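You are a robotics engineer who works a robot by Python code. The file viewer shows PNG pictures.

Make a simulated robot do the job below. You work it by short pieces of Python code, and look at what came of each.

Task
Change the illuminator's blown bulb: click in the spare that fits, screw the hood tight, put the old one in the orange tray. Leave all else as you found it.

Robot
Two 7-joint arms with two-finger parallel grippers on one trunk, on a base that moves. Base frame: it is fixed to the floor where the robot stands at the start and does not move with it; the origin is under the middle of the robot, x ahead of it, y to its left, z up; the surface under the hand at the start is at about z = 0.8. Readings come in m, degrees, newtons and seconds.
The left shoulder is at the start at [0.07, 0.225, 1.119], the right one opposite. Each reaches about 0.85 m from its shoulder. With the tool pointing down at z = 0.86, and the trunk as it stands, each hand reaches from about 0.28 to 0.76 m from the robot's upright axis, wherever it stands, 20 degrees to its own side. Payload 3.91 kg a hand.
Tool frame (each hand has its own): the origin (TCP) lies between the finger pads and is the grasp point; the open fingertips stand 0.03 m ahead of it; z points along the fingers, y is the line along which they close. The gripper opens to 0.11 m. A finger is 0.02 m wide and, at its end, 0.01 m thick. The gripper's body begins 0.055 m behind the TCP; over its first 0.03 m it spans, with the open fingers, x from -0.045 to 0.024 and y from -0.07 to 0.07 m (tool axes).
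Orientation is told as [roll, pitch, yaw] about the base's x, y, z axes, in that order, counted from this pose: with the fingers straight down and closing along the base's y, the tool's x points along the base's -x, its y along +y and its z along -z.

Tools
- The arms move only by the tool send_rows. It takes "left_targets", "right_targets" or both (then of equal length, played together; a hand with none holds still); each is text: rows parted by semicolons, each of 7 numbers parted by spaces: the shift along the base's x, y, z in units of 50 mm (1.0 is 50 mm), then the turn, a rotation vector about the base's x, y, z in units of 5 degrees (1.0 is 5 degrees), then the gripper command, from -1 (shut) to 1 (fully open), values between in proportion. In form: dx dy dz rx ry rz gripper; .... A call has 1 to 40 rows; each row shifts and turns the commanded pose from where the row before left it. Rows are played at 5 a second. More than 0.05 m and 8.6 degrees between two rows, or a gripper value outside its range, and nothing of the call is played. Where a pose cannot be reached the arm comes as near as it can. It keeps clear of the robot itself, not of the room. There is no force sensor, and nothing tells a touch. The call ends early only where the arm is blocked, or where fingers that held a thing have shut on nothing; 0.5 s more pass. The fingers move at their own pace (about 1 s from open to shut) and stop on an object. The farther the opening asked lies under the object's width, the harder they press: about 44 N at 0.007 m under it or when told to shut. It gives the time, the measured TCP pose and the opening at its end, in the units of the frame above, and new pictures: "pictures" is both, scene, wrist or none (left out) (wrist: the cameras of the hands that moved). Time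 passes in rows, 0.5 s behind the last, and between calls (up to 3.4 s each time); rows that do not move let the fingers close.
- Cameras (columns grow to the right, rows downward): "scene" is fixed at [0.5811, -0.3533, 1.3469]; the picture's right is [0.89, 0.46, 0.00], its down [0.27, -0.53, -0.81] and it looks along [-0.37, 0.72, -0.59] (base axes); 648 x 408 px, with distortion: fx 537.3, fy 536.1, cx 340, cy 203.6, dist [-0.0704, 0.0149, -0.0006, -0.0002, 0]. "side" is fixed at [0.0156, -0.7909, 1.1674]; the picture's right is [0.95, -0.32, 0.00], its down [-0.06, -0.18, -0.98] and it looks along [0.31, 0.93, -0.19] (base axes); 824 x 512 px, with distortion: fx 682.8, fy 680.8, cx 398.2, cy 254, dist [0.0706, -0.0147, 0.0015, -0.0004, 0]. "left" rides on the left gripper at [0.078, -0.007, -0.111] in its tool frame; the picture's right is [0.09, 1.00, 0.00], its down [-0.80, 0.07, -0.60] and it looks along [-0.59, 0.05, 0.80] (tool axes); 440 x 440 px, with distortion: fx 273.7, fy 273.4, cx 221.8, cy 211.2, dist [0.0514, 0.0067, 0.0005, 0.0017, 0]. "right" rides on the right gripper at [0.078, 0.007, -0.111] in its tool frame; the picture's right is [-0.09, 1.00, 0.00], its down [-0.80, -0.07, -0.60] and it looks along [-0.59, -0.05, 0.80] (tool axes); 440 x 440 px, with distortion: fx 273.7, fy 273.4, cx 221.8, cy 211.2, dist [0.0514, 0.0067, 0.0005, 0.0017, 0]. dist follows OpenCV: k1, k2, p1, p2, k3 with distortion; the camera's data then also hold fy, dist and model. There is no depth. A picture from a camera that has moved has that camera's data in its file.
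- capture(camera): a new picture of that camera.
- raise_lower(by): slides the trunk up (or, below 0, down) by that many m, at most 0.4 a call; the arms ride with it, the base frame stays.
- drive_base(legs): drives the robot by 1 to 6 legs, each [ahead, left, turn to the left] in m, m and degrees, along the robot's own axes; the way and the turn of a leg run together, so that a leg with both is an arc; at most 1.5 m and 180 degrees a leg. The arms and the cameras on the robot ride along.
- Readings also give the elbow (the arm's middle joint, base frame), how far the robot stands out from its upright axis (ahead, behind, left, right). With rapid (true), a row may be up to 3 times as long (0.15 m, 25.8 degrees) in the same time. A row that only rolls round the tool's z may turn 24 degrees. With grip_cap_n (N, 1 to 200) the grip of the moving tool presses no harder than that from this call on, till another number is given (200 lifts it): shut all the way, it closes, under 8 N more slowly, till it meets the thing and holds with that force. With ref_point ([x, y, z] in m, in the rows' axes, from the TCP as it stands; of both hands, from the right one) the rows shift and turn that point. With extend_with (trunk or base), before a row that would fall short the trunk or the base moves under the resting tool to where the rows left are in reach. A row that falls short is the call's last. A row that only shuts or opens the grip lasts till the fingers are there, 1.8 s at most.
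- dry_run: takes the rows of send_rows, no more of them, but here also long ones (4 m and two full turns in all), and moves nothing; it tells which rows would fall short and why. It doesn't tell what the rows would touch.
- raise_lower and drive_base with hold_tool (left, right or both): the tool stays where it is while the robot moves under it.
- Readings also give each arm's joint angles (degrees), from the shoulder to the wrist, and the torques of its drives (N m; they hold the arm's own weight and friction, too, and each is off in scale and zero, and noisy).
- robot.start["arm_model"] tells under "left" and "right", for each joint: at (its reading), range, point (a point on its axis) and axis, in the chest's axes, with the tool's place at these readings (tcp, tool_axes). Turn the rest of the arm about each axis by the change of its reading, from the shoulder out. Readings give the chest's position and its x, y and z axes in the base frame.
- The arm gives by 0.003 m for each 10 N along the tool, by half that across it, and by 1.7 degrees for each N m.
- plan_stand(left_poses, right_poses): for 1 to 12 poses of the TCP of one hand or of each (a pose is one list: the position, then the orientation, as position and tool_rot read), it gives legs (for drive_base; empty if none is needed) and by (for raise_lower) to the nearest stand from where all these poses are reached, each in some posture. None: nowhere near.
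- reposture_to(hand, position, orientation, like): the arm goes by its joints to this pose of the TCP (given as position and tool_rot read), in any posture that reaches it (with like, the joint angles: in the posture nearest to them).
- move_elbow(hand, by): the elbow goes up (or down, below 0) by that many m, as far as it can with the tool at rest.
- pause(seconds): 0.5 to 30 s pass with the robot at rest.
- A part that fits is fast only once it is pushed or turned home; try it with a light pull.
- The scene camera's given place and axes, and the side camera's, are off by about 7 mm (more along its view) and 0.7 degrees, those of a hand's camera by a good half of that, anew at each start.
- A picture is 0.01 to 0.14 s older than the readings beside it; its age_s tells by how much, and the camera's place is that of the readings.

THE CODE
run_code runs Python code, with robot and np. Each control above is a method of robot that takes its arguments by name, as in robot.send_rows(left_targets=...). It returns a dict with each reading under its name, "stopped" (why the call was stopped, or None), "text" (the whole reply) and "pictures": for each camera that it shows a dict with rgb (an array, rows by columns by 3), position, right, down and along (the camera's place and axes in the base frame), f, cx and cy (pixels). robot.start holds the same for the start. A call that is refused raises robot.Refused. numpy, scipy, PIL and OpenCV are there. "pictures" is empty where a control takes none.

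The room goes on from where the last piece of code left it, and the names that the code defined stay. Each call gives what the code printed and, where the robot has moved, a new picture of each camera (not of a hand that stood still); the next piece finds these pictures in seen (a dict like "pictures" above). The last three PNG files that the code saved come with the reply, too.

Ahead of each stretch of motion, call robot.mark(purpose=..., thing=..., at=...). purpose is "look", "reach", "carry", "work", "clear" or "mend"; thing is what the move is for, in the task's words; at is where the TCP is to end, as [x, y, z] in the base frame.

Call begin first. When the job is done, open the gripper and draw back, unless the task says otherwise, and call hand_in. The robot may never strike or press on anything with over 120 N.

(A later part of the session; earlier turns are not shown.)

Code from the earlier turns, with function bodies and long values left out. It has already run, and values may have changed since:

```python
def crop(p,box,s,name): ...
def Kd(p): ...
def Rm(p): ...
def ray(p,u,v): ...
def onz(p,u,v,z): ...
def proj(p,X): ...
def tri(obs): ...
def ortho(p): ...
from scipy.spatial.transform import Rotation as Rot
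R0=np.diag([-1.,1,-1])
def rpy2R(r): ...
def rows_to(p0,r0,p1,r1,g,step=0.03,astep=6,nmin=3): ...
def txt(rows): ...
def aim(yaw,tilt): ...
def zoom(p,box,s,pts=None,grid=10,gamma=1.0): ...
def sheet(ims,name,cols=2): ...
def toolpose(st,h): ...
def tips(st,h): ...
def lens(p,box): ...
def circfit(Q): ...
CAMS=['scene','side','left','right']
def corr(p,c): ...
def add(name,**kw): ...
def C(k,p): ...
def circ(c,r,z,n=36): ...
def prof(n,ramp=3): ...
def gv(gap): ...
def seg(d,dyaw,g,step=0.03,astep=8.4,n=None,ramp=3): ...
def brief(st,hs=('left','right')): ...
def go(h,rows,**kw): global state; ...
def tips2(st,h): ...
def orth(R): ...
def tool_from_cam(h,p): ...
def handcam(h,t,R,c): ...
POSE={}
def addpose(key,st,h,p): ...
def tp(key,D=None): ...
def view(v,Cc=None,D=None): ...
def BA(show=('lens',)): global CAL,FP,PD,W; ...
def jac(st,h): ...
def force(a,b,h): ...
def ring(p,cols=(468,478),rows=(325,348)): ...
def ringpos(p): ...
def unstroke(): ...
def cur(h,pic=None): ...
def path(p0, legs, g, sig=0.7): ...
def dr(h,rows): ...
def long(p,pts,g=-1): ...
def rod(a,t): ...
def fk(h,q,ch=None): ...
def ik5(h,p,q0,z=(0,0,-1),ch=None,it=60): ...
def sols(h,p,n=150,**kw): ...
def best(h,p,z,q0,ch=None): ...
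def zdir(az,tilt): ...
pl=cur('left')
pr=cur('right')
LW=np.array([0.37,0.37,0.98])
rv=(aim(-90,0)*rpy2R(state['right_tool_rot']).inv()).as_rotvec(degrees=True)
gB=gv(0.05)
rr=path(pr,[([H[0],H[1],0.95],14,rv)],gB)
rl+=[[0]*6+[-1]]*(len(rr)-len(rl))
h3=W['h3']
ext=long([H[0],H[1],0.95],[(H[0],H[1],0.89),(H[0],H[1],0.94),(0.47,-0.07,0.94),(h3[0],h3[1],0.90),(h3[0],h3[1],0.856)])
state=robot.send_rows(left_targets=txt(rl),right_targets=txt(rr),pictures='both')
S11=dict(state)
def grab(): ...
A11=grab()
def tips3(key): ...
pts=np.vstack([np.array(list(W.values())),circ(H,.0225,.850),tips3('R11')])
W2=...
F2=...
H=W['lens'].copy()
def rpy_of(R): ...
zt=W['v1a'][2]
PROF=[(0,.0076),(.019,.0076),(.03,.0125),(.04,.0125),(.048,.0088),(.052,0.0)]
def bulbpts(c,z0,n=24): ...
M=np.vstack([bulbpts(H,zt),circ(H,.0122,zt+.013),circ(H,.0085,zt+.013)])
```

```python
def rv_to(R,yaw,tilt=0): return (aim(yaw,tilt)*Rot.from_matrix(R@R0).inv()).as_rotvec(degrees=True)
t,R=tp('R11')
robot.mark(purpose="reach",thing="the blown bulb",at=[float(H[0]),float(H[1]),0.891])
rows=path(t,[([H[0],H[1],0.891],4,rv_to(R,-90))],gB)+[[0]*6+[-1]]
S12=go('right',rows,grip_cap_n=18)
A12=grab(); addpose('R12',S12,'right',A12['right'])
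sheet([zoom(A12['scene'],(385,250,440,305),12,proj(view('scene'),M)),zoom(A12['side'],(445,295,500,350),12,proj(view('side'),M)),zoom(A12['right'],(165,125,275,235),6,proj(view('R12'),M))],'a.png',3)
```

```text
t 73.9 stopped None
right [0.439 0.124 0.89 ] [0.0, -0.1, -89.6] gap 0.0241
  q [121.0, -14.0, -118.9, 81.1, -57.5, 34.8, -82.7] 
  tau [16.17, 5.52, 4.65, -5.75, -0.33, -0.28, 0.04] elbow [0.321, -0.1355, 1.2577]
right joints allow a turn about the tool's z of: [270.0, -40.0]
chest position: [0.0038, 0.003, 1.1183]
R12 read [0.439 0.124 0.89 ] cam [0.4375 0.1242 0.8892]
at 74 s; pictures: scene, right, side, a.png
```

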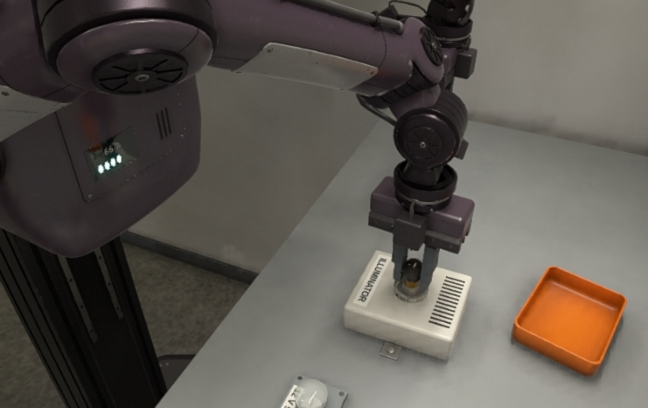

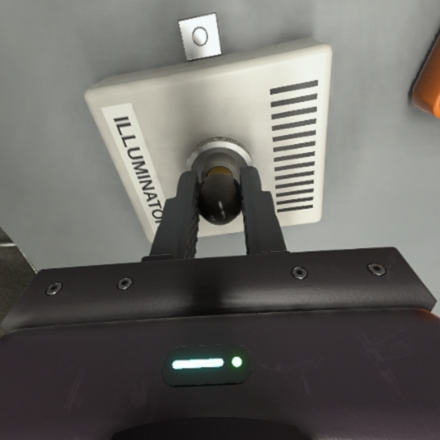

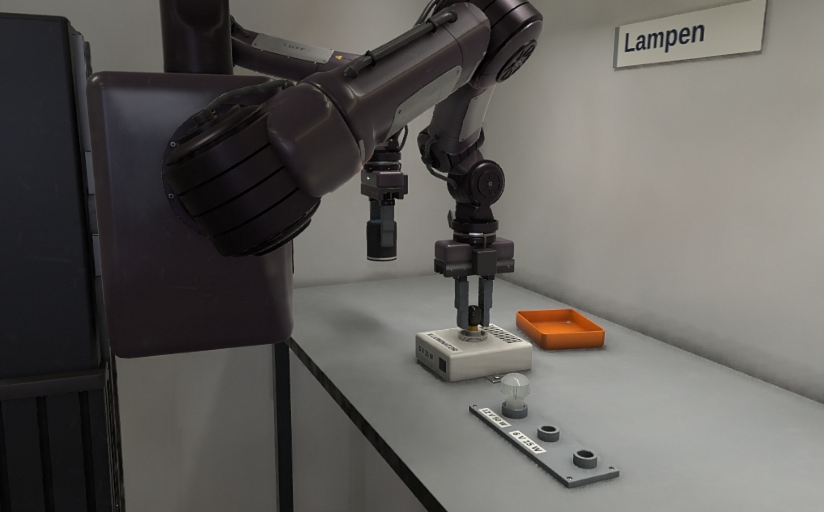

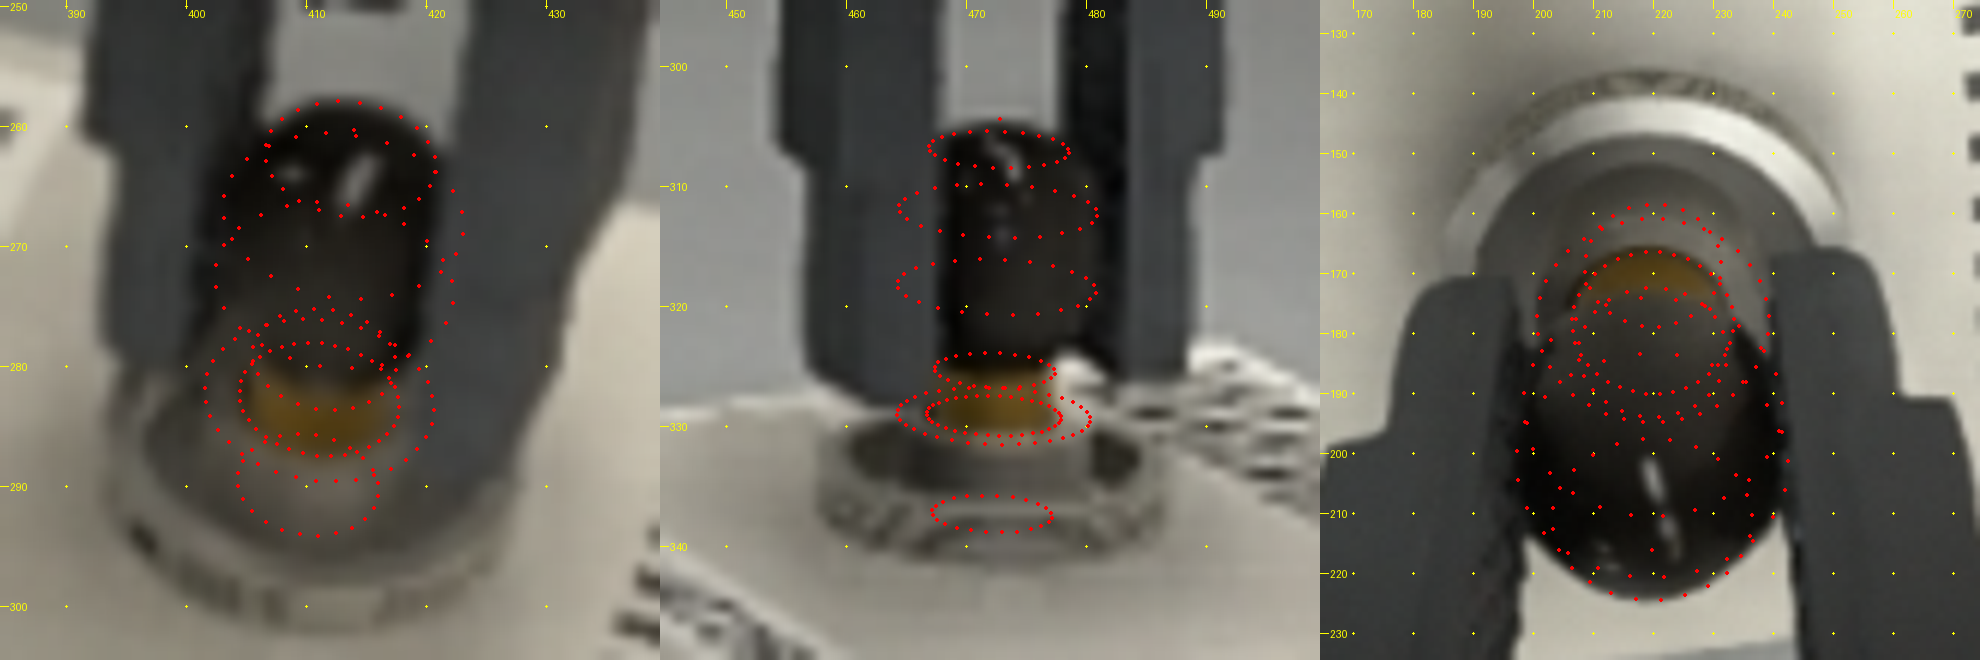

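```python
t=tp('R12')[0]
robot.mark(purpose="work",thing="the blown bulb",at=[float(H[0]),float(H[1]),0.93])
S13=go('right',path(t,[(t+[0,0,.012],5,None),(t+[0,0,.04],3,None)],-1))
A13=grab(); addpose('R13',S13,'right',A13['right']); force(S12,S13,'right')
M=np.vstack([bulbpts(H,zt+.04),circ(H,.0122,zt+.013),circ(H,.0085,zt+.013)])
sheet([zoom(A13['scene'],(380,220,445,305),10,proj(view('scene'),M)),zoom(A13['side'],(440,265,505,350),10,proj(view('side'),M)),zoom(A13['right'],(170,110,270,235),6,proj(view('R13'),M))],'a.png',3)
```

```text
t 76.2 stopped None
right [0.4394 0.1239 0.9309] [0.4, 0.1, -89.7] gap 0.0238
  q [125.6, -12.9, -116.5, 81.1, -60.0, 38.9, -83.9] 
  tau [14.7, 5.91, 4.97, -5.53, -0.06, 0.07, -0.03] elbow [0.3086, -0.1414, 1.278]
right joints allow a turn about the tool's z of: [270.0, -40.0]
chest position: [0.0042, 0.003, 1.1183]
R13 read [0.4394 0.1239 0.9309] cam [0.4399 0.1249 0.9313]
force by arm [-1.3  0.7 -1.2] resid [-0.81  1.12 -0.01 -0.35  0.08  0.12 -0.07]
at 76 s; pictures: scene, right, side, a.png
```

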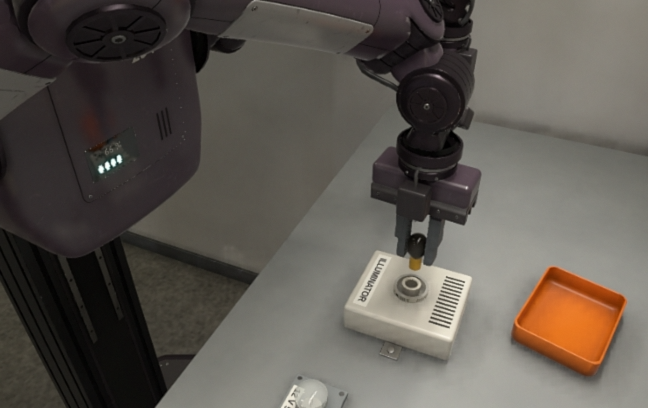

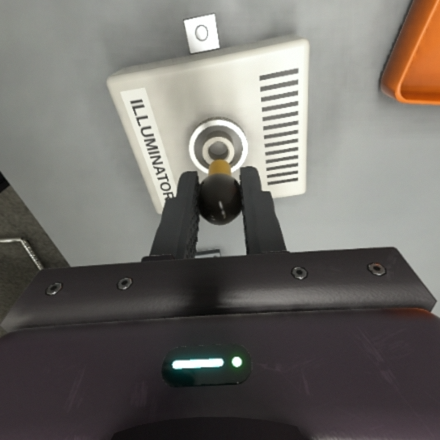

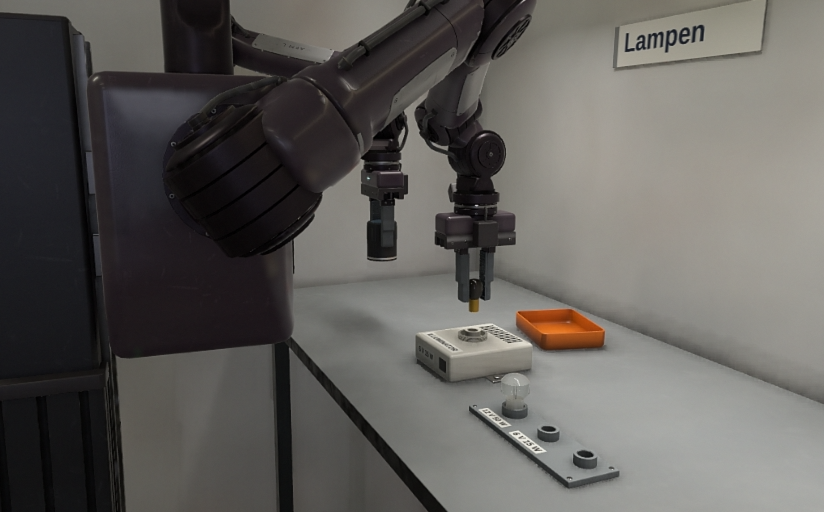

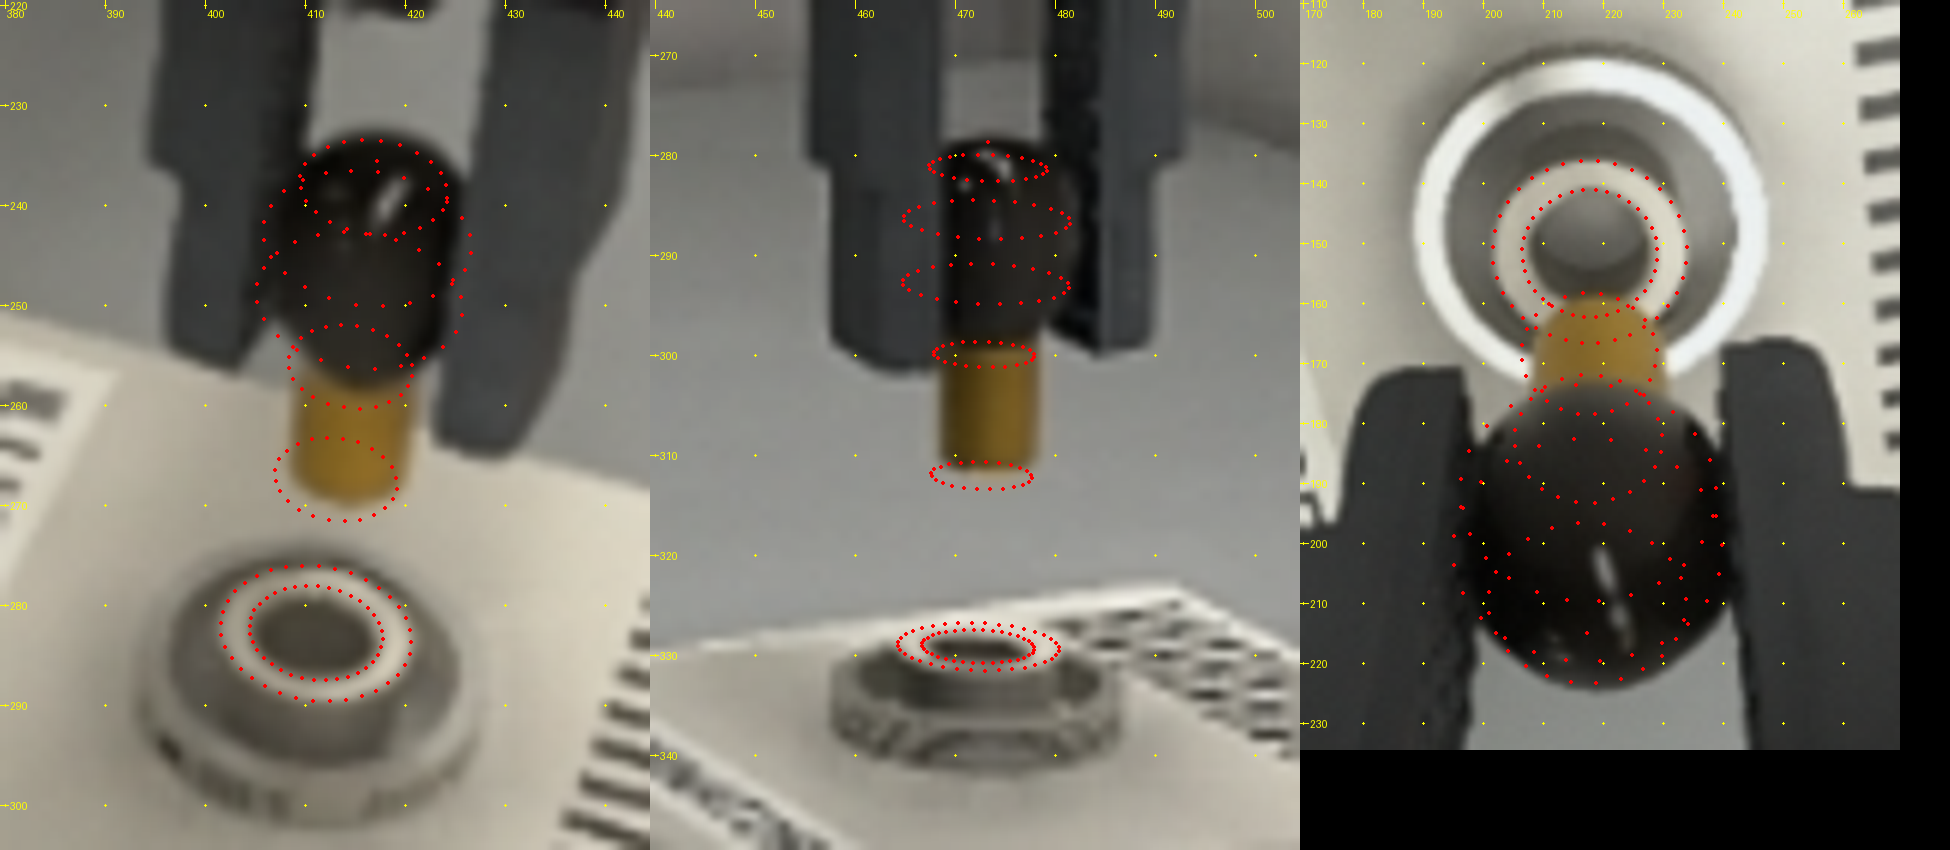

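```python
t,R=tp('R13'); h3=W['h3'].copy()
rows=path(t,[([0.436,0.09,0.945],2,None),([0.422,-0.14,0.94],8,rv_to(R,-90)),([h3[0],h3[1],0.895],4,None),([h3[0],h3[1],0.88],1,None)],-1)
r=dr('right',rows); print(r)
if r.startswith('every'):
    robot.mark(purpose="carry",thing="the old bulb",at=[float(h3[0]),float(h3[1]),0.855])
    S14=go('right',rows); A14=grab(); addpose('R14',S14,'right',A14['right'])
    t,R=tp('R14')
    M=np.vstack([circ(t,.0075,t[2]-.046),circ(h3,.0125,h3[2]),circ(h3,.0085,h3[2]),np.array(list(W.values()))])
    sheet([zoom(A14['side'],(550,395,625,480),10,proj(view('side'),M)),zoom(A14['right'],(120,30,290,230),6,proj(view('R14'),M))],'a.png')
    for n in ('h2','h3','s3','s4','l6a','l6b'): print(n,proj(view('R14'),W[n])[0].round(1))
```

```text
every row is in reach
t 80.0 stopped None
right [ 0.4152 -0.21    0.88  ] [0.0, 0.0, -90.1] gap 0.0239
  q [127.7, 46.3, -130.0, 120.8, -67.8, 15.9, -111.1] 
  tau [12.57, -3.08, 6.29, -2.73, 0.11, -0.06, 0.07] elbow [0.249, -0.4303, 1.2412]
right joints allow a turn about the tool's z of: [280.0, -60.0]
chest position: [0.0042, 0.0016, 1.1177]
R14 read [ 0.4152 -0.21    0.88  ] cam [ 0.4144 -0.2112  0.8804]
h2 [200.5  51.1]
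h3 [220.8 157.3]
s3 [182.8 180.5]
s4 [249.4 170.3]
l6a [158.8 108.7]
l6b [148.4  -5.1]
at 80 s; pictures: scene, right, side
```

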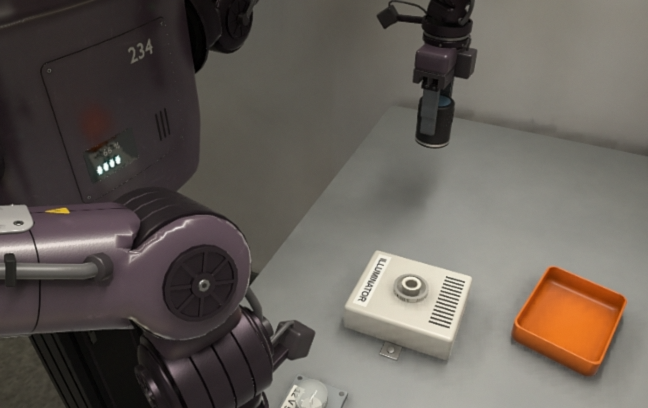

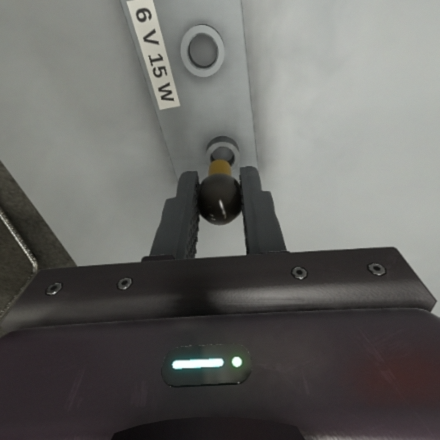

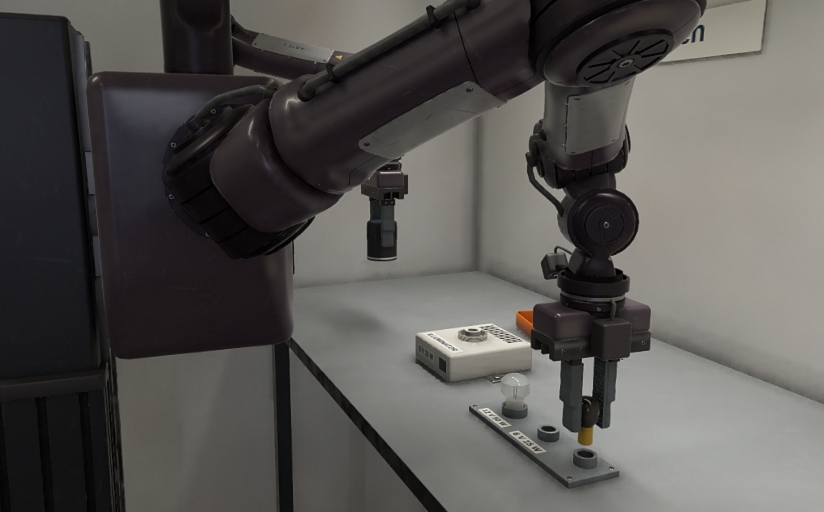

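View /workdir/runs/start0/a.png

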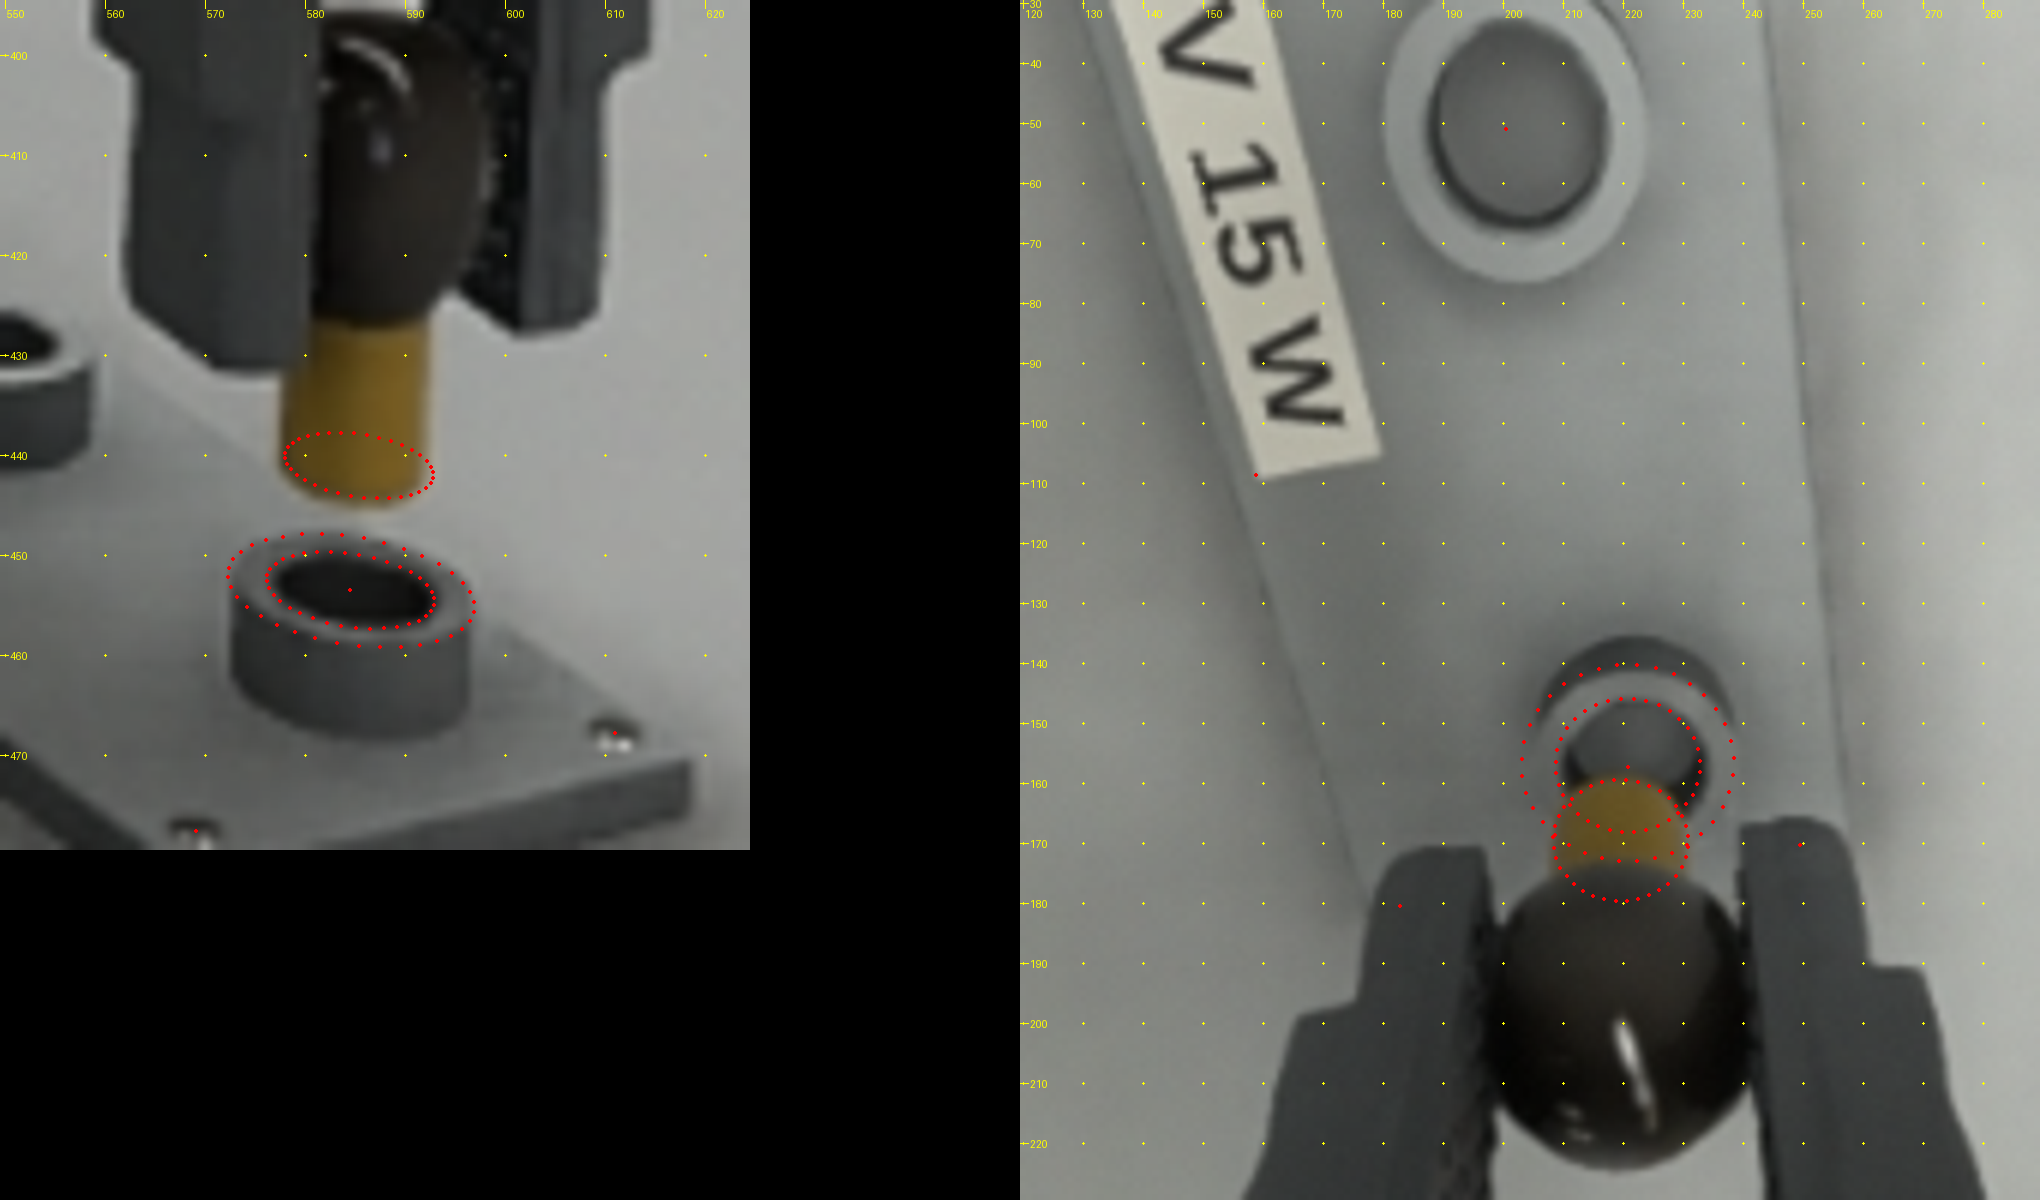

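```python
robot.mark(purpose="carry",thing="the old bulb",at=[0.4165,-0.2092,0.855])
S15=go('right',path([0,0,0],[([.0019,.0012,-.007],1,None),([.0019,.0012,-.025],4,None)],-1))
A15=grab(); addpose('R15',S15,'right',A15['right']); force(S14,S15,'right')
t,R=tp('R15')
M=np.vstack([circ(t,.0075,t[2]-.0468),circ(h3,.0125,h3[2]),circ(h3,.0085,h3[2])])
sheet([zoom(A15['side'],(550,395,625,480),10,proj(view('side'),M)),zoom(A15['right'],(160,120,280,230),7,proj(view('R15'),M))],'b.png')
```

```text
t 81.5 stopped None
right [ 0.4172 -0.2082  0.8558] [-0.1, -0.1, -90.1] gap 0.0239
  q [121.2, 46.6, -127.4, 119.0, -68.2, 11.9, -112.1] 
  tau [13.15, -2.78, 6.54, -2.87, 0.48, -0.34, -0.01] elbow [0.2599, -0.4326, 1.2215]
right joints allow a turn about the tool's z of: [280.0, -60.0]
chest position: [0.0034, 0.0013, 1.1177]
R15 read [ 0.4172 -0.2082  0.8558] cam [ 0.4184 -0.2079  0.8565]
force by arm [ 1.7  0.7 -0.2] resid [ 0.21  0.39 -0.2   0.36  0.04 -0.03 -0.08]
at 82 s; pictures: scene, right, side, b.png
```

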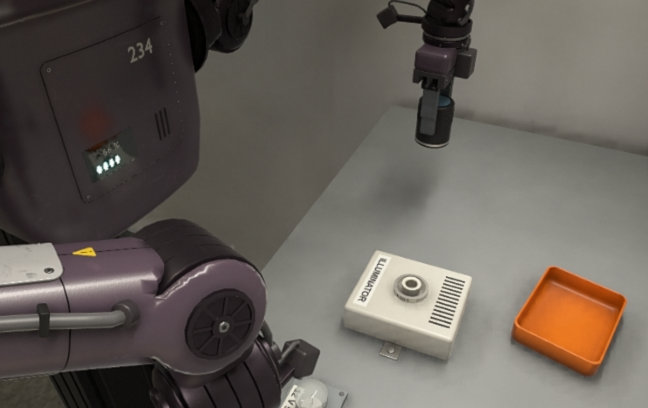

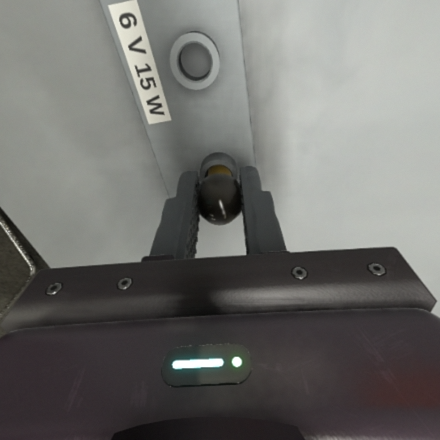

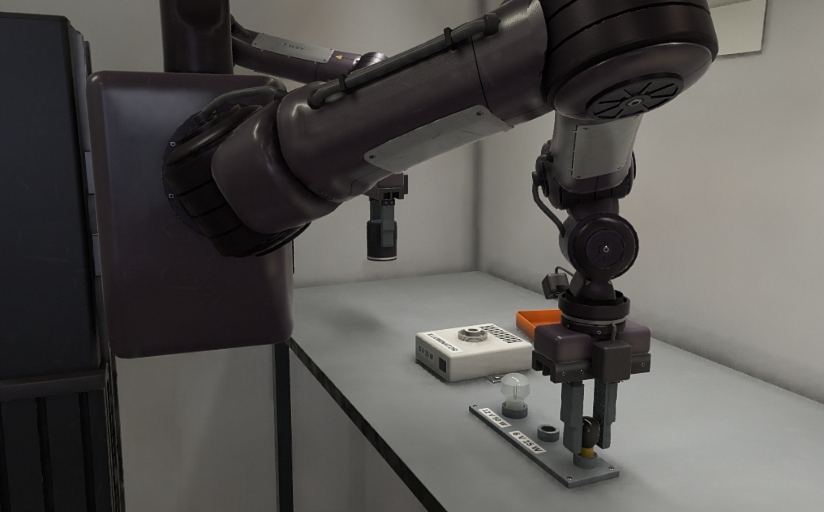

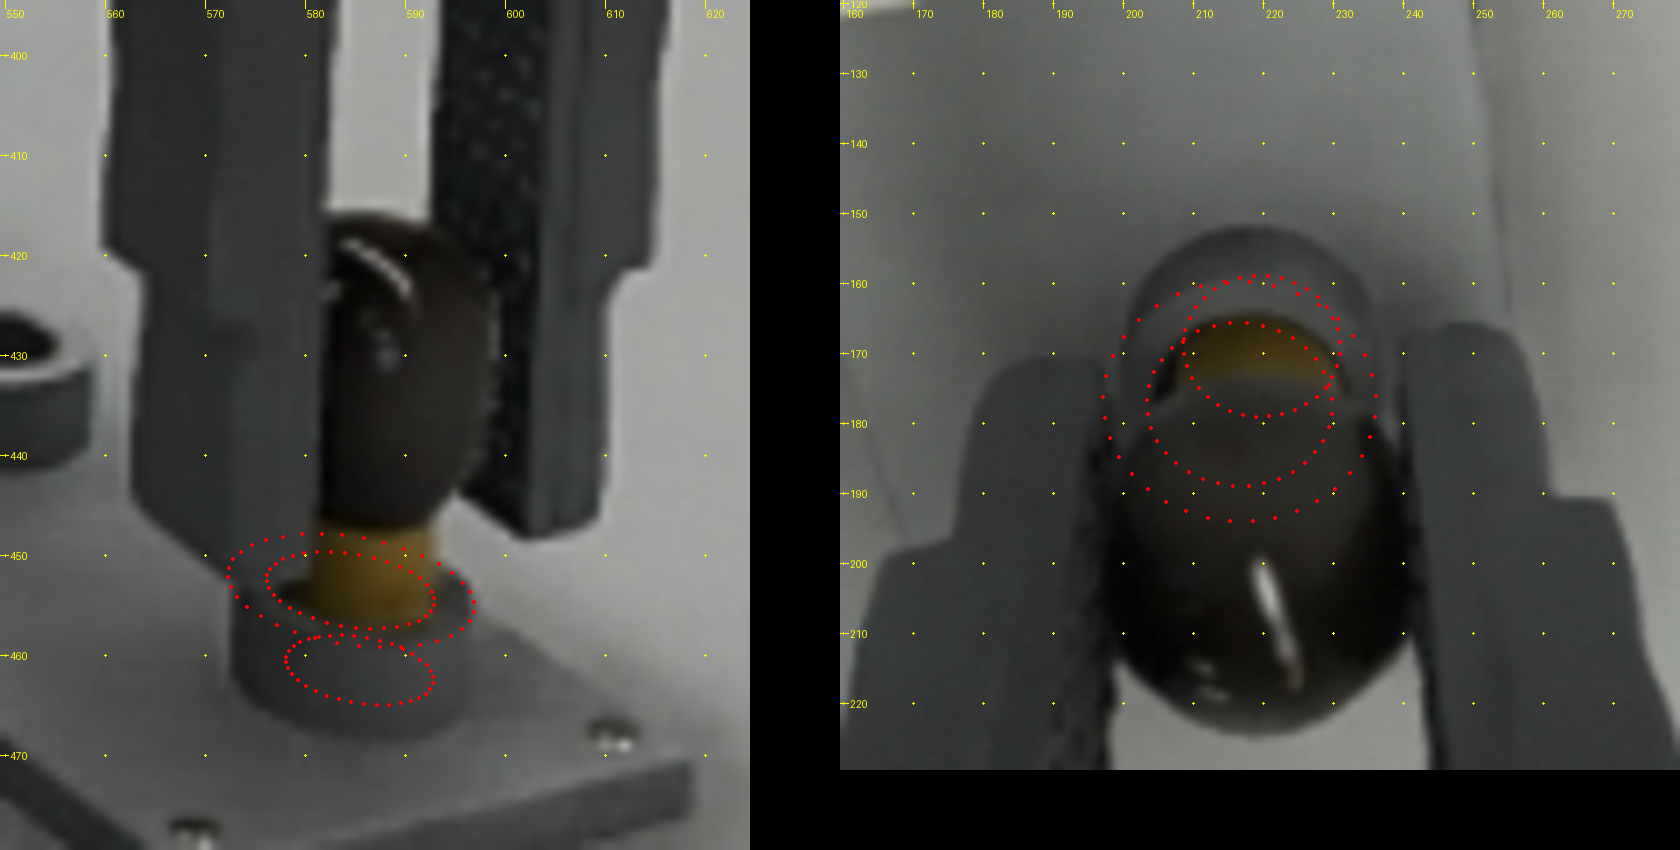

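```python
robot.mark(purpose="clear",thing="the old bulb",at=[0.417,-0.208,0.966])
go('right',[[0]*6+[gB]])
state=robot.raise_lower(by=0.11); brief(state); S16=dict(state); A16=grab(); addpose('R16',S16,'right',A16['right'])
ZB=0.802
SP=onz(view('R1'),126+497/16-.5,68+445/16-.5,ZB+.019); print(SP)
t,R=tp('R16')
rows=path(t,[([SP[0],SP[1],0.90],8,rv_to(R,-100))],gB)
print(dr('right',rows+[[0,0,-1.05,0,0,0,gB],[0,0,1.5,0,0,0,gB]]))
zoom(A16['right'],(120,30,290,260),5,proj(view('R16'),np.vstack([bulbpts(SP,ZB,12),np.array(list(W.values()))]))).save('c.png')
```

```text
t 82.5 stopped None
right [ 0.4174 -0.2087  0.8559] [-0.2, 0.0, -90.3] gap 0.0499
  q [121.1, 46.6, -127.4, 119.0, -68.1, 11.8, -112.1] 
  tau [13.48, -1.79, 6.52, -1.79, 0.02, -0.01, 0.03] elbow [0.2658, -0.4333, 1.2213]
right joints allow a turn about the tool's z of: [280.0, -60.0]
chest position: [0.0038, 0.0014, 1.1177]
t 84.5 stopped None
left [0.3713 0.3687 1.0898] [-0.2, 0.1, -0.1] gap 0.0532
  q [-0.6, 127.3, 5.5, 122.9, -70.7, 33.1, 130.7] 
  tau [7.85, 9.26, 8.56, -6.8, 0.01, -0.07, -0.11] elbow [0.092, 0.4636, 1.4138]
right [ 0.4182 -0.2075  0.9647] [-0.2, 0.0, -90.3] gap 0.0499
  q [121.0, 46.4, -127.4, 118.9, -68.1, 11.7, -112.0] 
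  tau [13.64, -1.85, 6.77, -1.73, -0.07, 0.09, 0.06] elbow [0.2605, -0.4299, 1.3312]
chest position: [0.0045, 0.0008, 1.2282]
R16 read [ 0.4182 -0.2075  0.9647] cam [ 0.4174 -0.2072  0.9649]
[ 0.3689 -0.3713  0.821 ]
every row is in reach
at 84 s; pictures: scene, right, left, side, c.png
```

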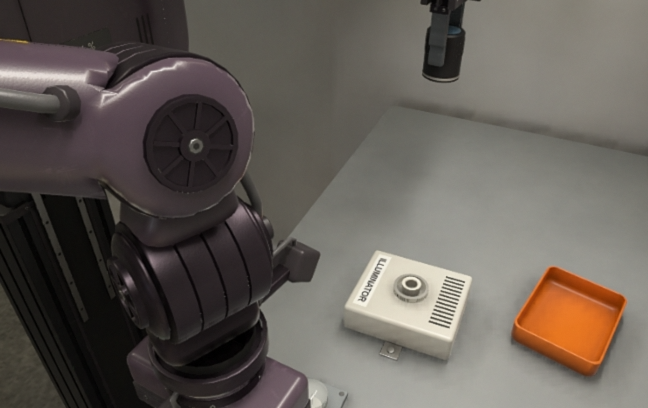

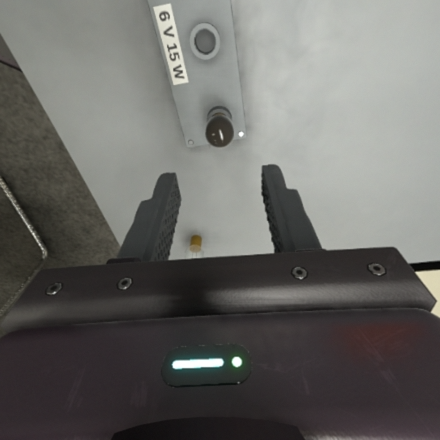

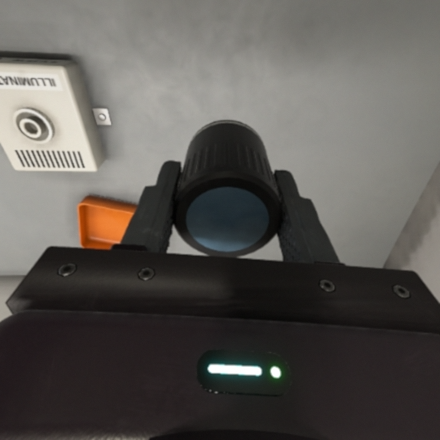

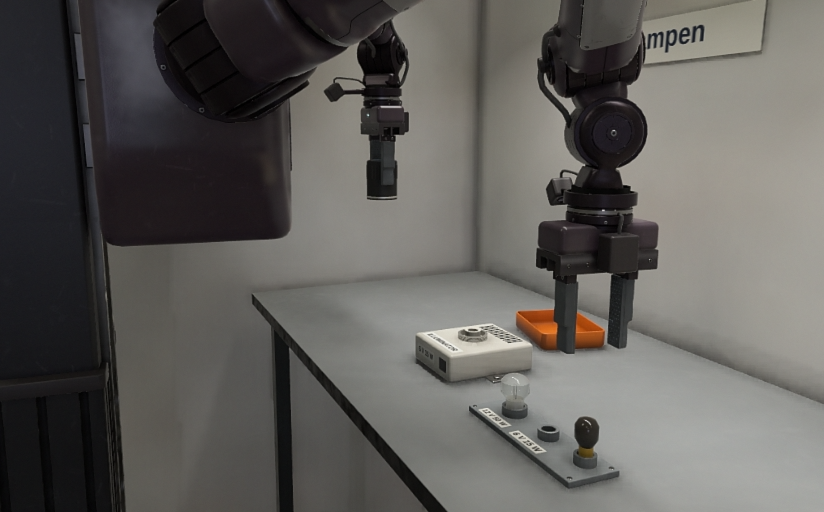

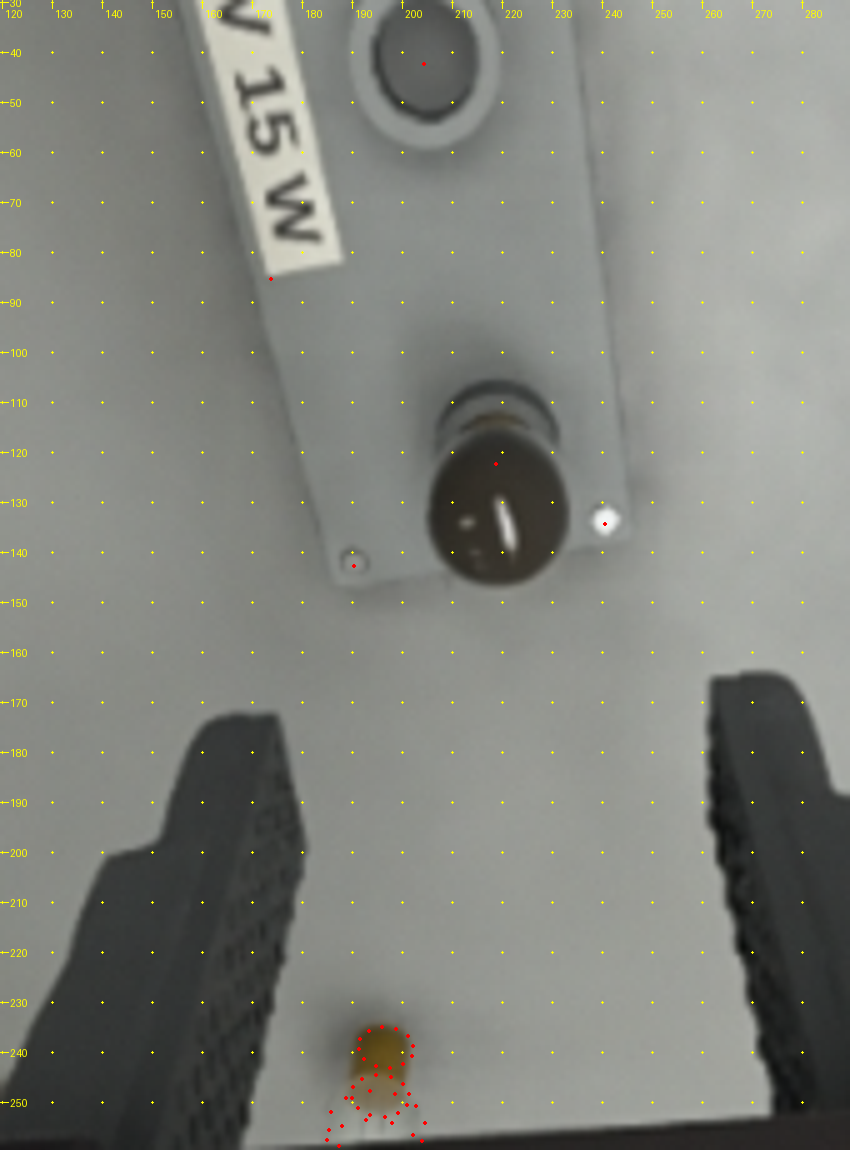

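```python
SP=np.array([0.3685,-0.3713])
t,R=tp('R16')
rows=path(t,[([SP[0],SP[1],0.90],8,rv_to(R,-90))],gB)
r=dr('right',rows+[[0,0,-1.05,0,0,0,gB],[0,0,1.5,0,0,0,gB]]); print(r)
if r.startswith('every'):
    robot.mark(purpose="reach",thing="the spare that fits",at=[float(SP[0]),float(SP[1]),0.849])
    S17=go('right',rows); A17=grab(); addpose('R17',S17,'right',A17['right'])
    sheet([zoom(A17['right'],(175,110,265,200),9,proj(view('R17'),bulbpts(SP,ZB-.001,16))),zoom(A17['right'],(175,110,265,200),9,grid=0)],'d.png')
```

```text
every row is in reach
t 87.6 stopped None
right [ 0.3682 -0.3712  0.9013] [0.0, 0.1, -90.2] gap 0.0499
  q [115.1, 81.1, -129.7, 117.4, -74.8, -3.5, -145.3] 
  tau [9.49, -4.05, 7.09, 0.35, -0.02, -0.05, -0.01] elbow [0.1347, -0.518, 1.2455]
right joints allow a turn about the tool's z of: [310.0, -20.0]
chest position: [0.0046, 0.0006, 1.2274]
R17 read [ 0.3682 -0.3712  0.9013] cam [ 0.3671 -0.3707  0.9011]
at 88 s; pictures: scene, right, side, d.png
```

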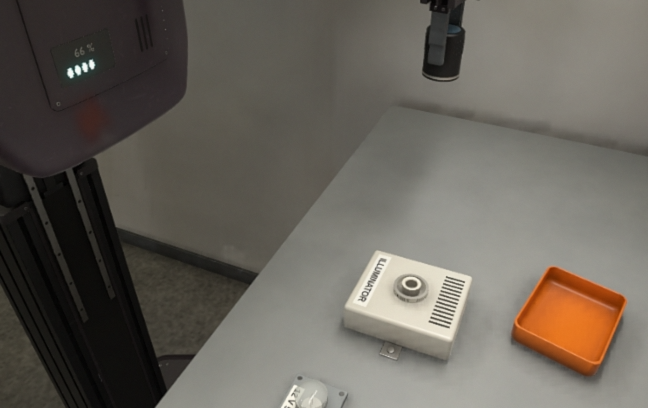

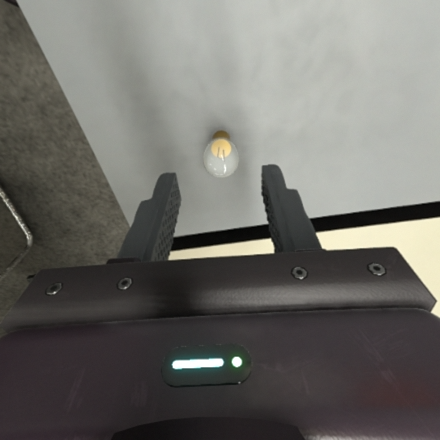

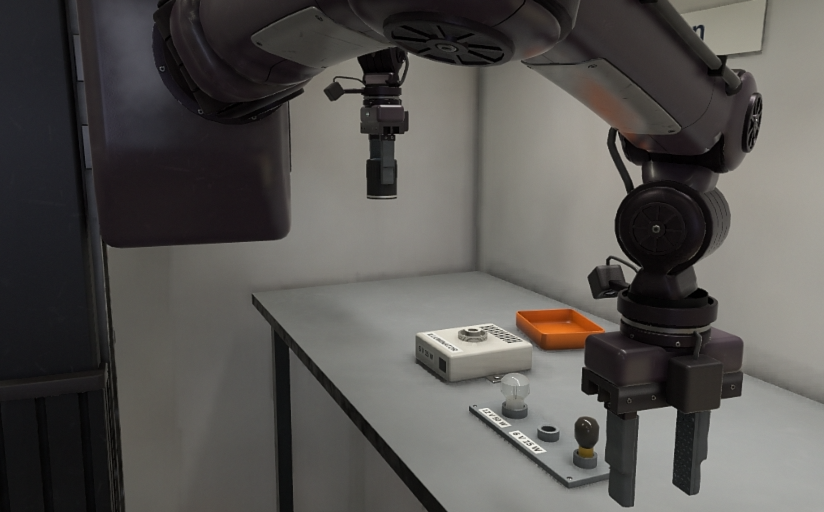

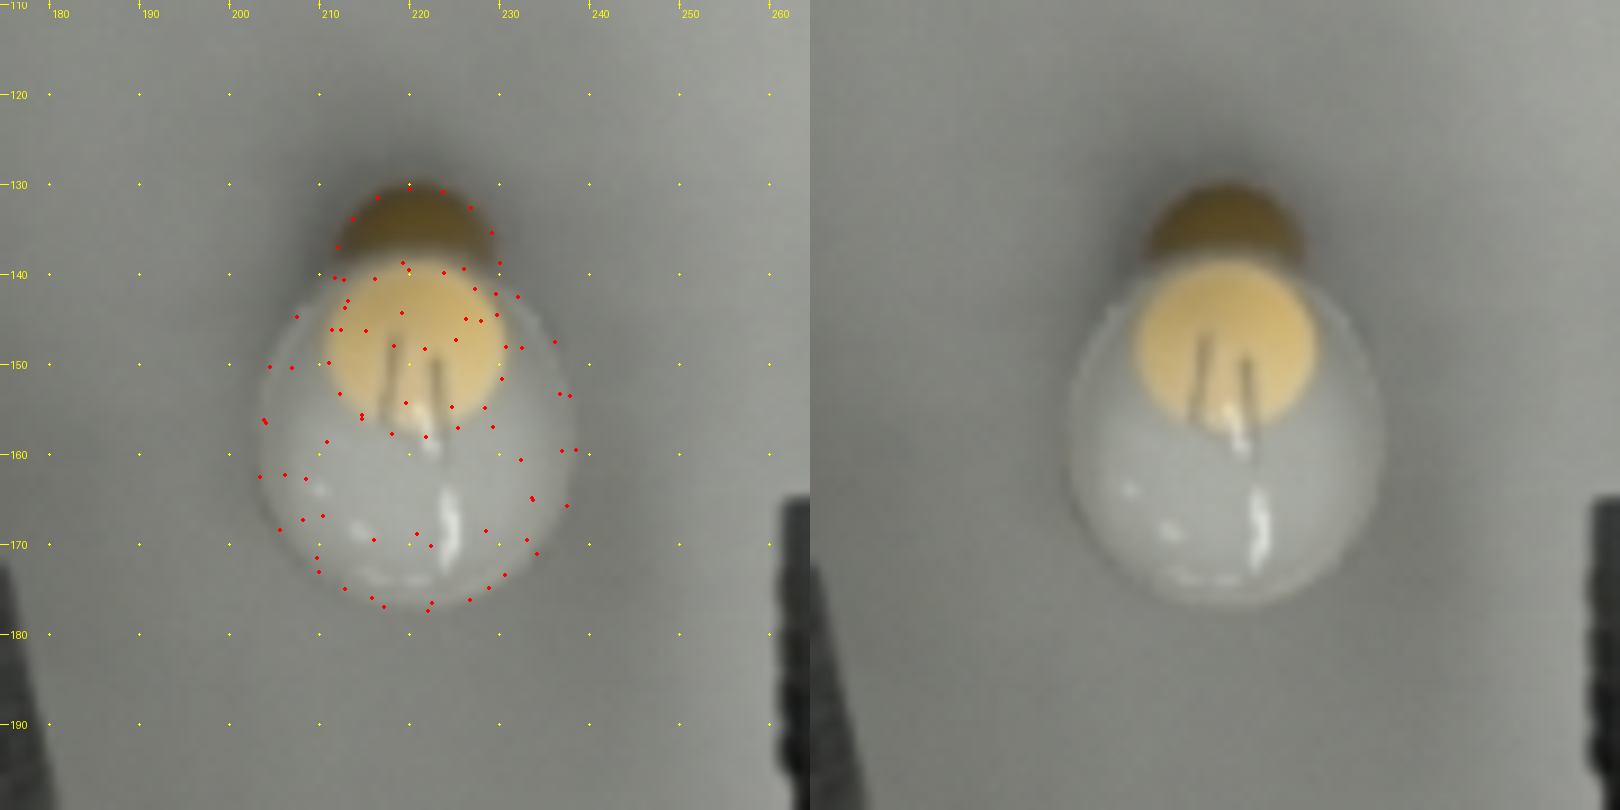

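```python
t,R=tp('R17')
robot.mark(purpose="reach",thing="the spare that fits",at=[0.3683,-0.3708,0.849])
S18=go('right',path(t,[([0.3683,-0.3708,0.849],4,None)],gv(0.042))+[[0]*6+[-1]],grip_cap_n=18)
A18=grab(); addpose('R18',S18,'right',A18['right'])
sheet([zoom(A18['right'],(175,140,265,235),9),zoom(A14['right'],(175,140,265,235),9)],'a.png')
```

```text
t 90.7 stopped None
right [ 0.3705 -0.3712  0.8489] [0.4, 0.1, -90.0] gap 0.0235
  q [100.9, 78.3, -125.5, 113.0, -65.7, -7.6, -147.7] 
  tau [8.41, -2.21, 6.21, 0.99, 0.14, 0.04, -0.03] elbow [0.151, -0.516, 1.2287]
right joints allow a turn about the tool's z of: [320.0, -20.0]
chest position: [0.004, 0.0001, 1.2286]
R18 read [ 0.3705 -0.3712  0.8489] cam [ 0.3691 -0.3714  0.849 ]
at 91 s; pictures: scene, right, side, a.png
```

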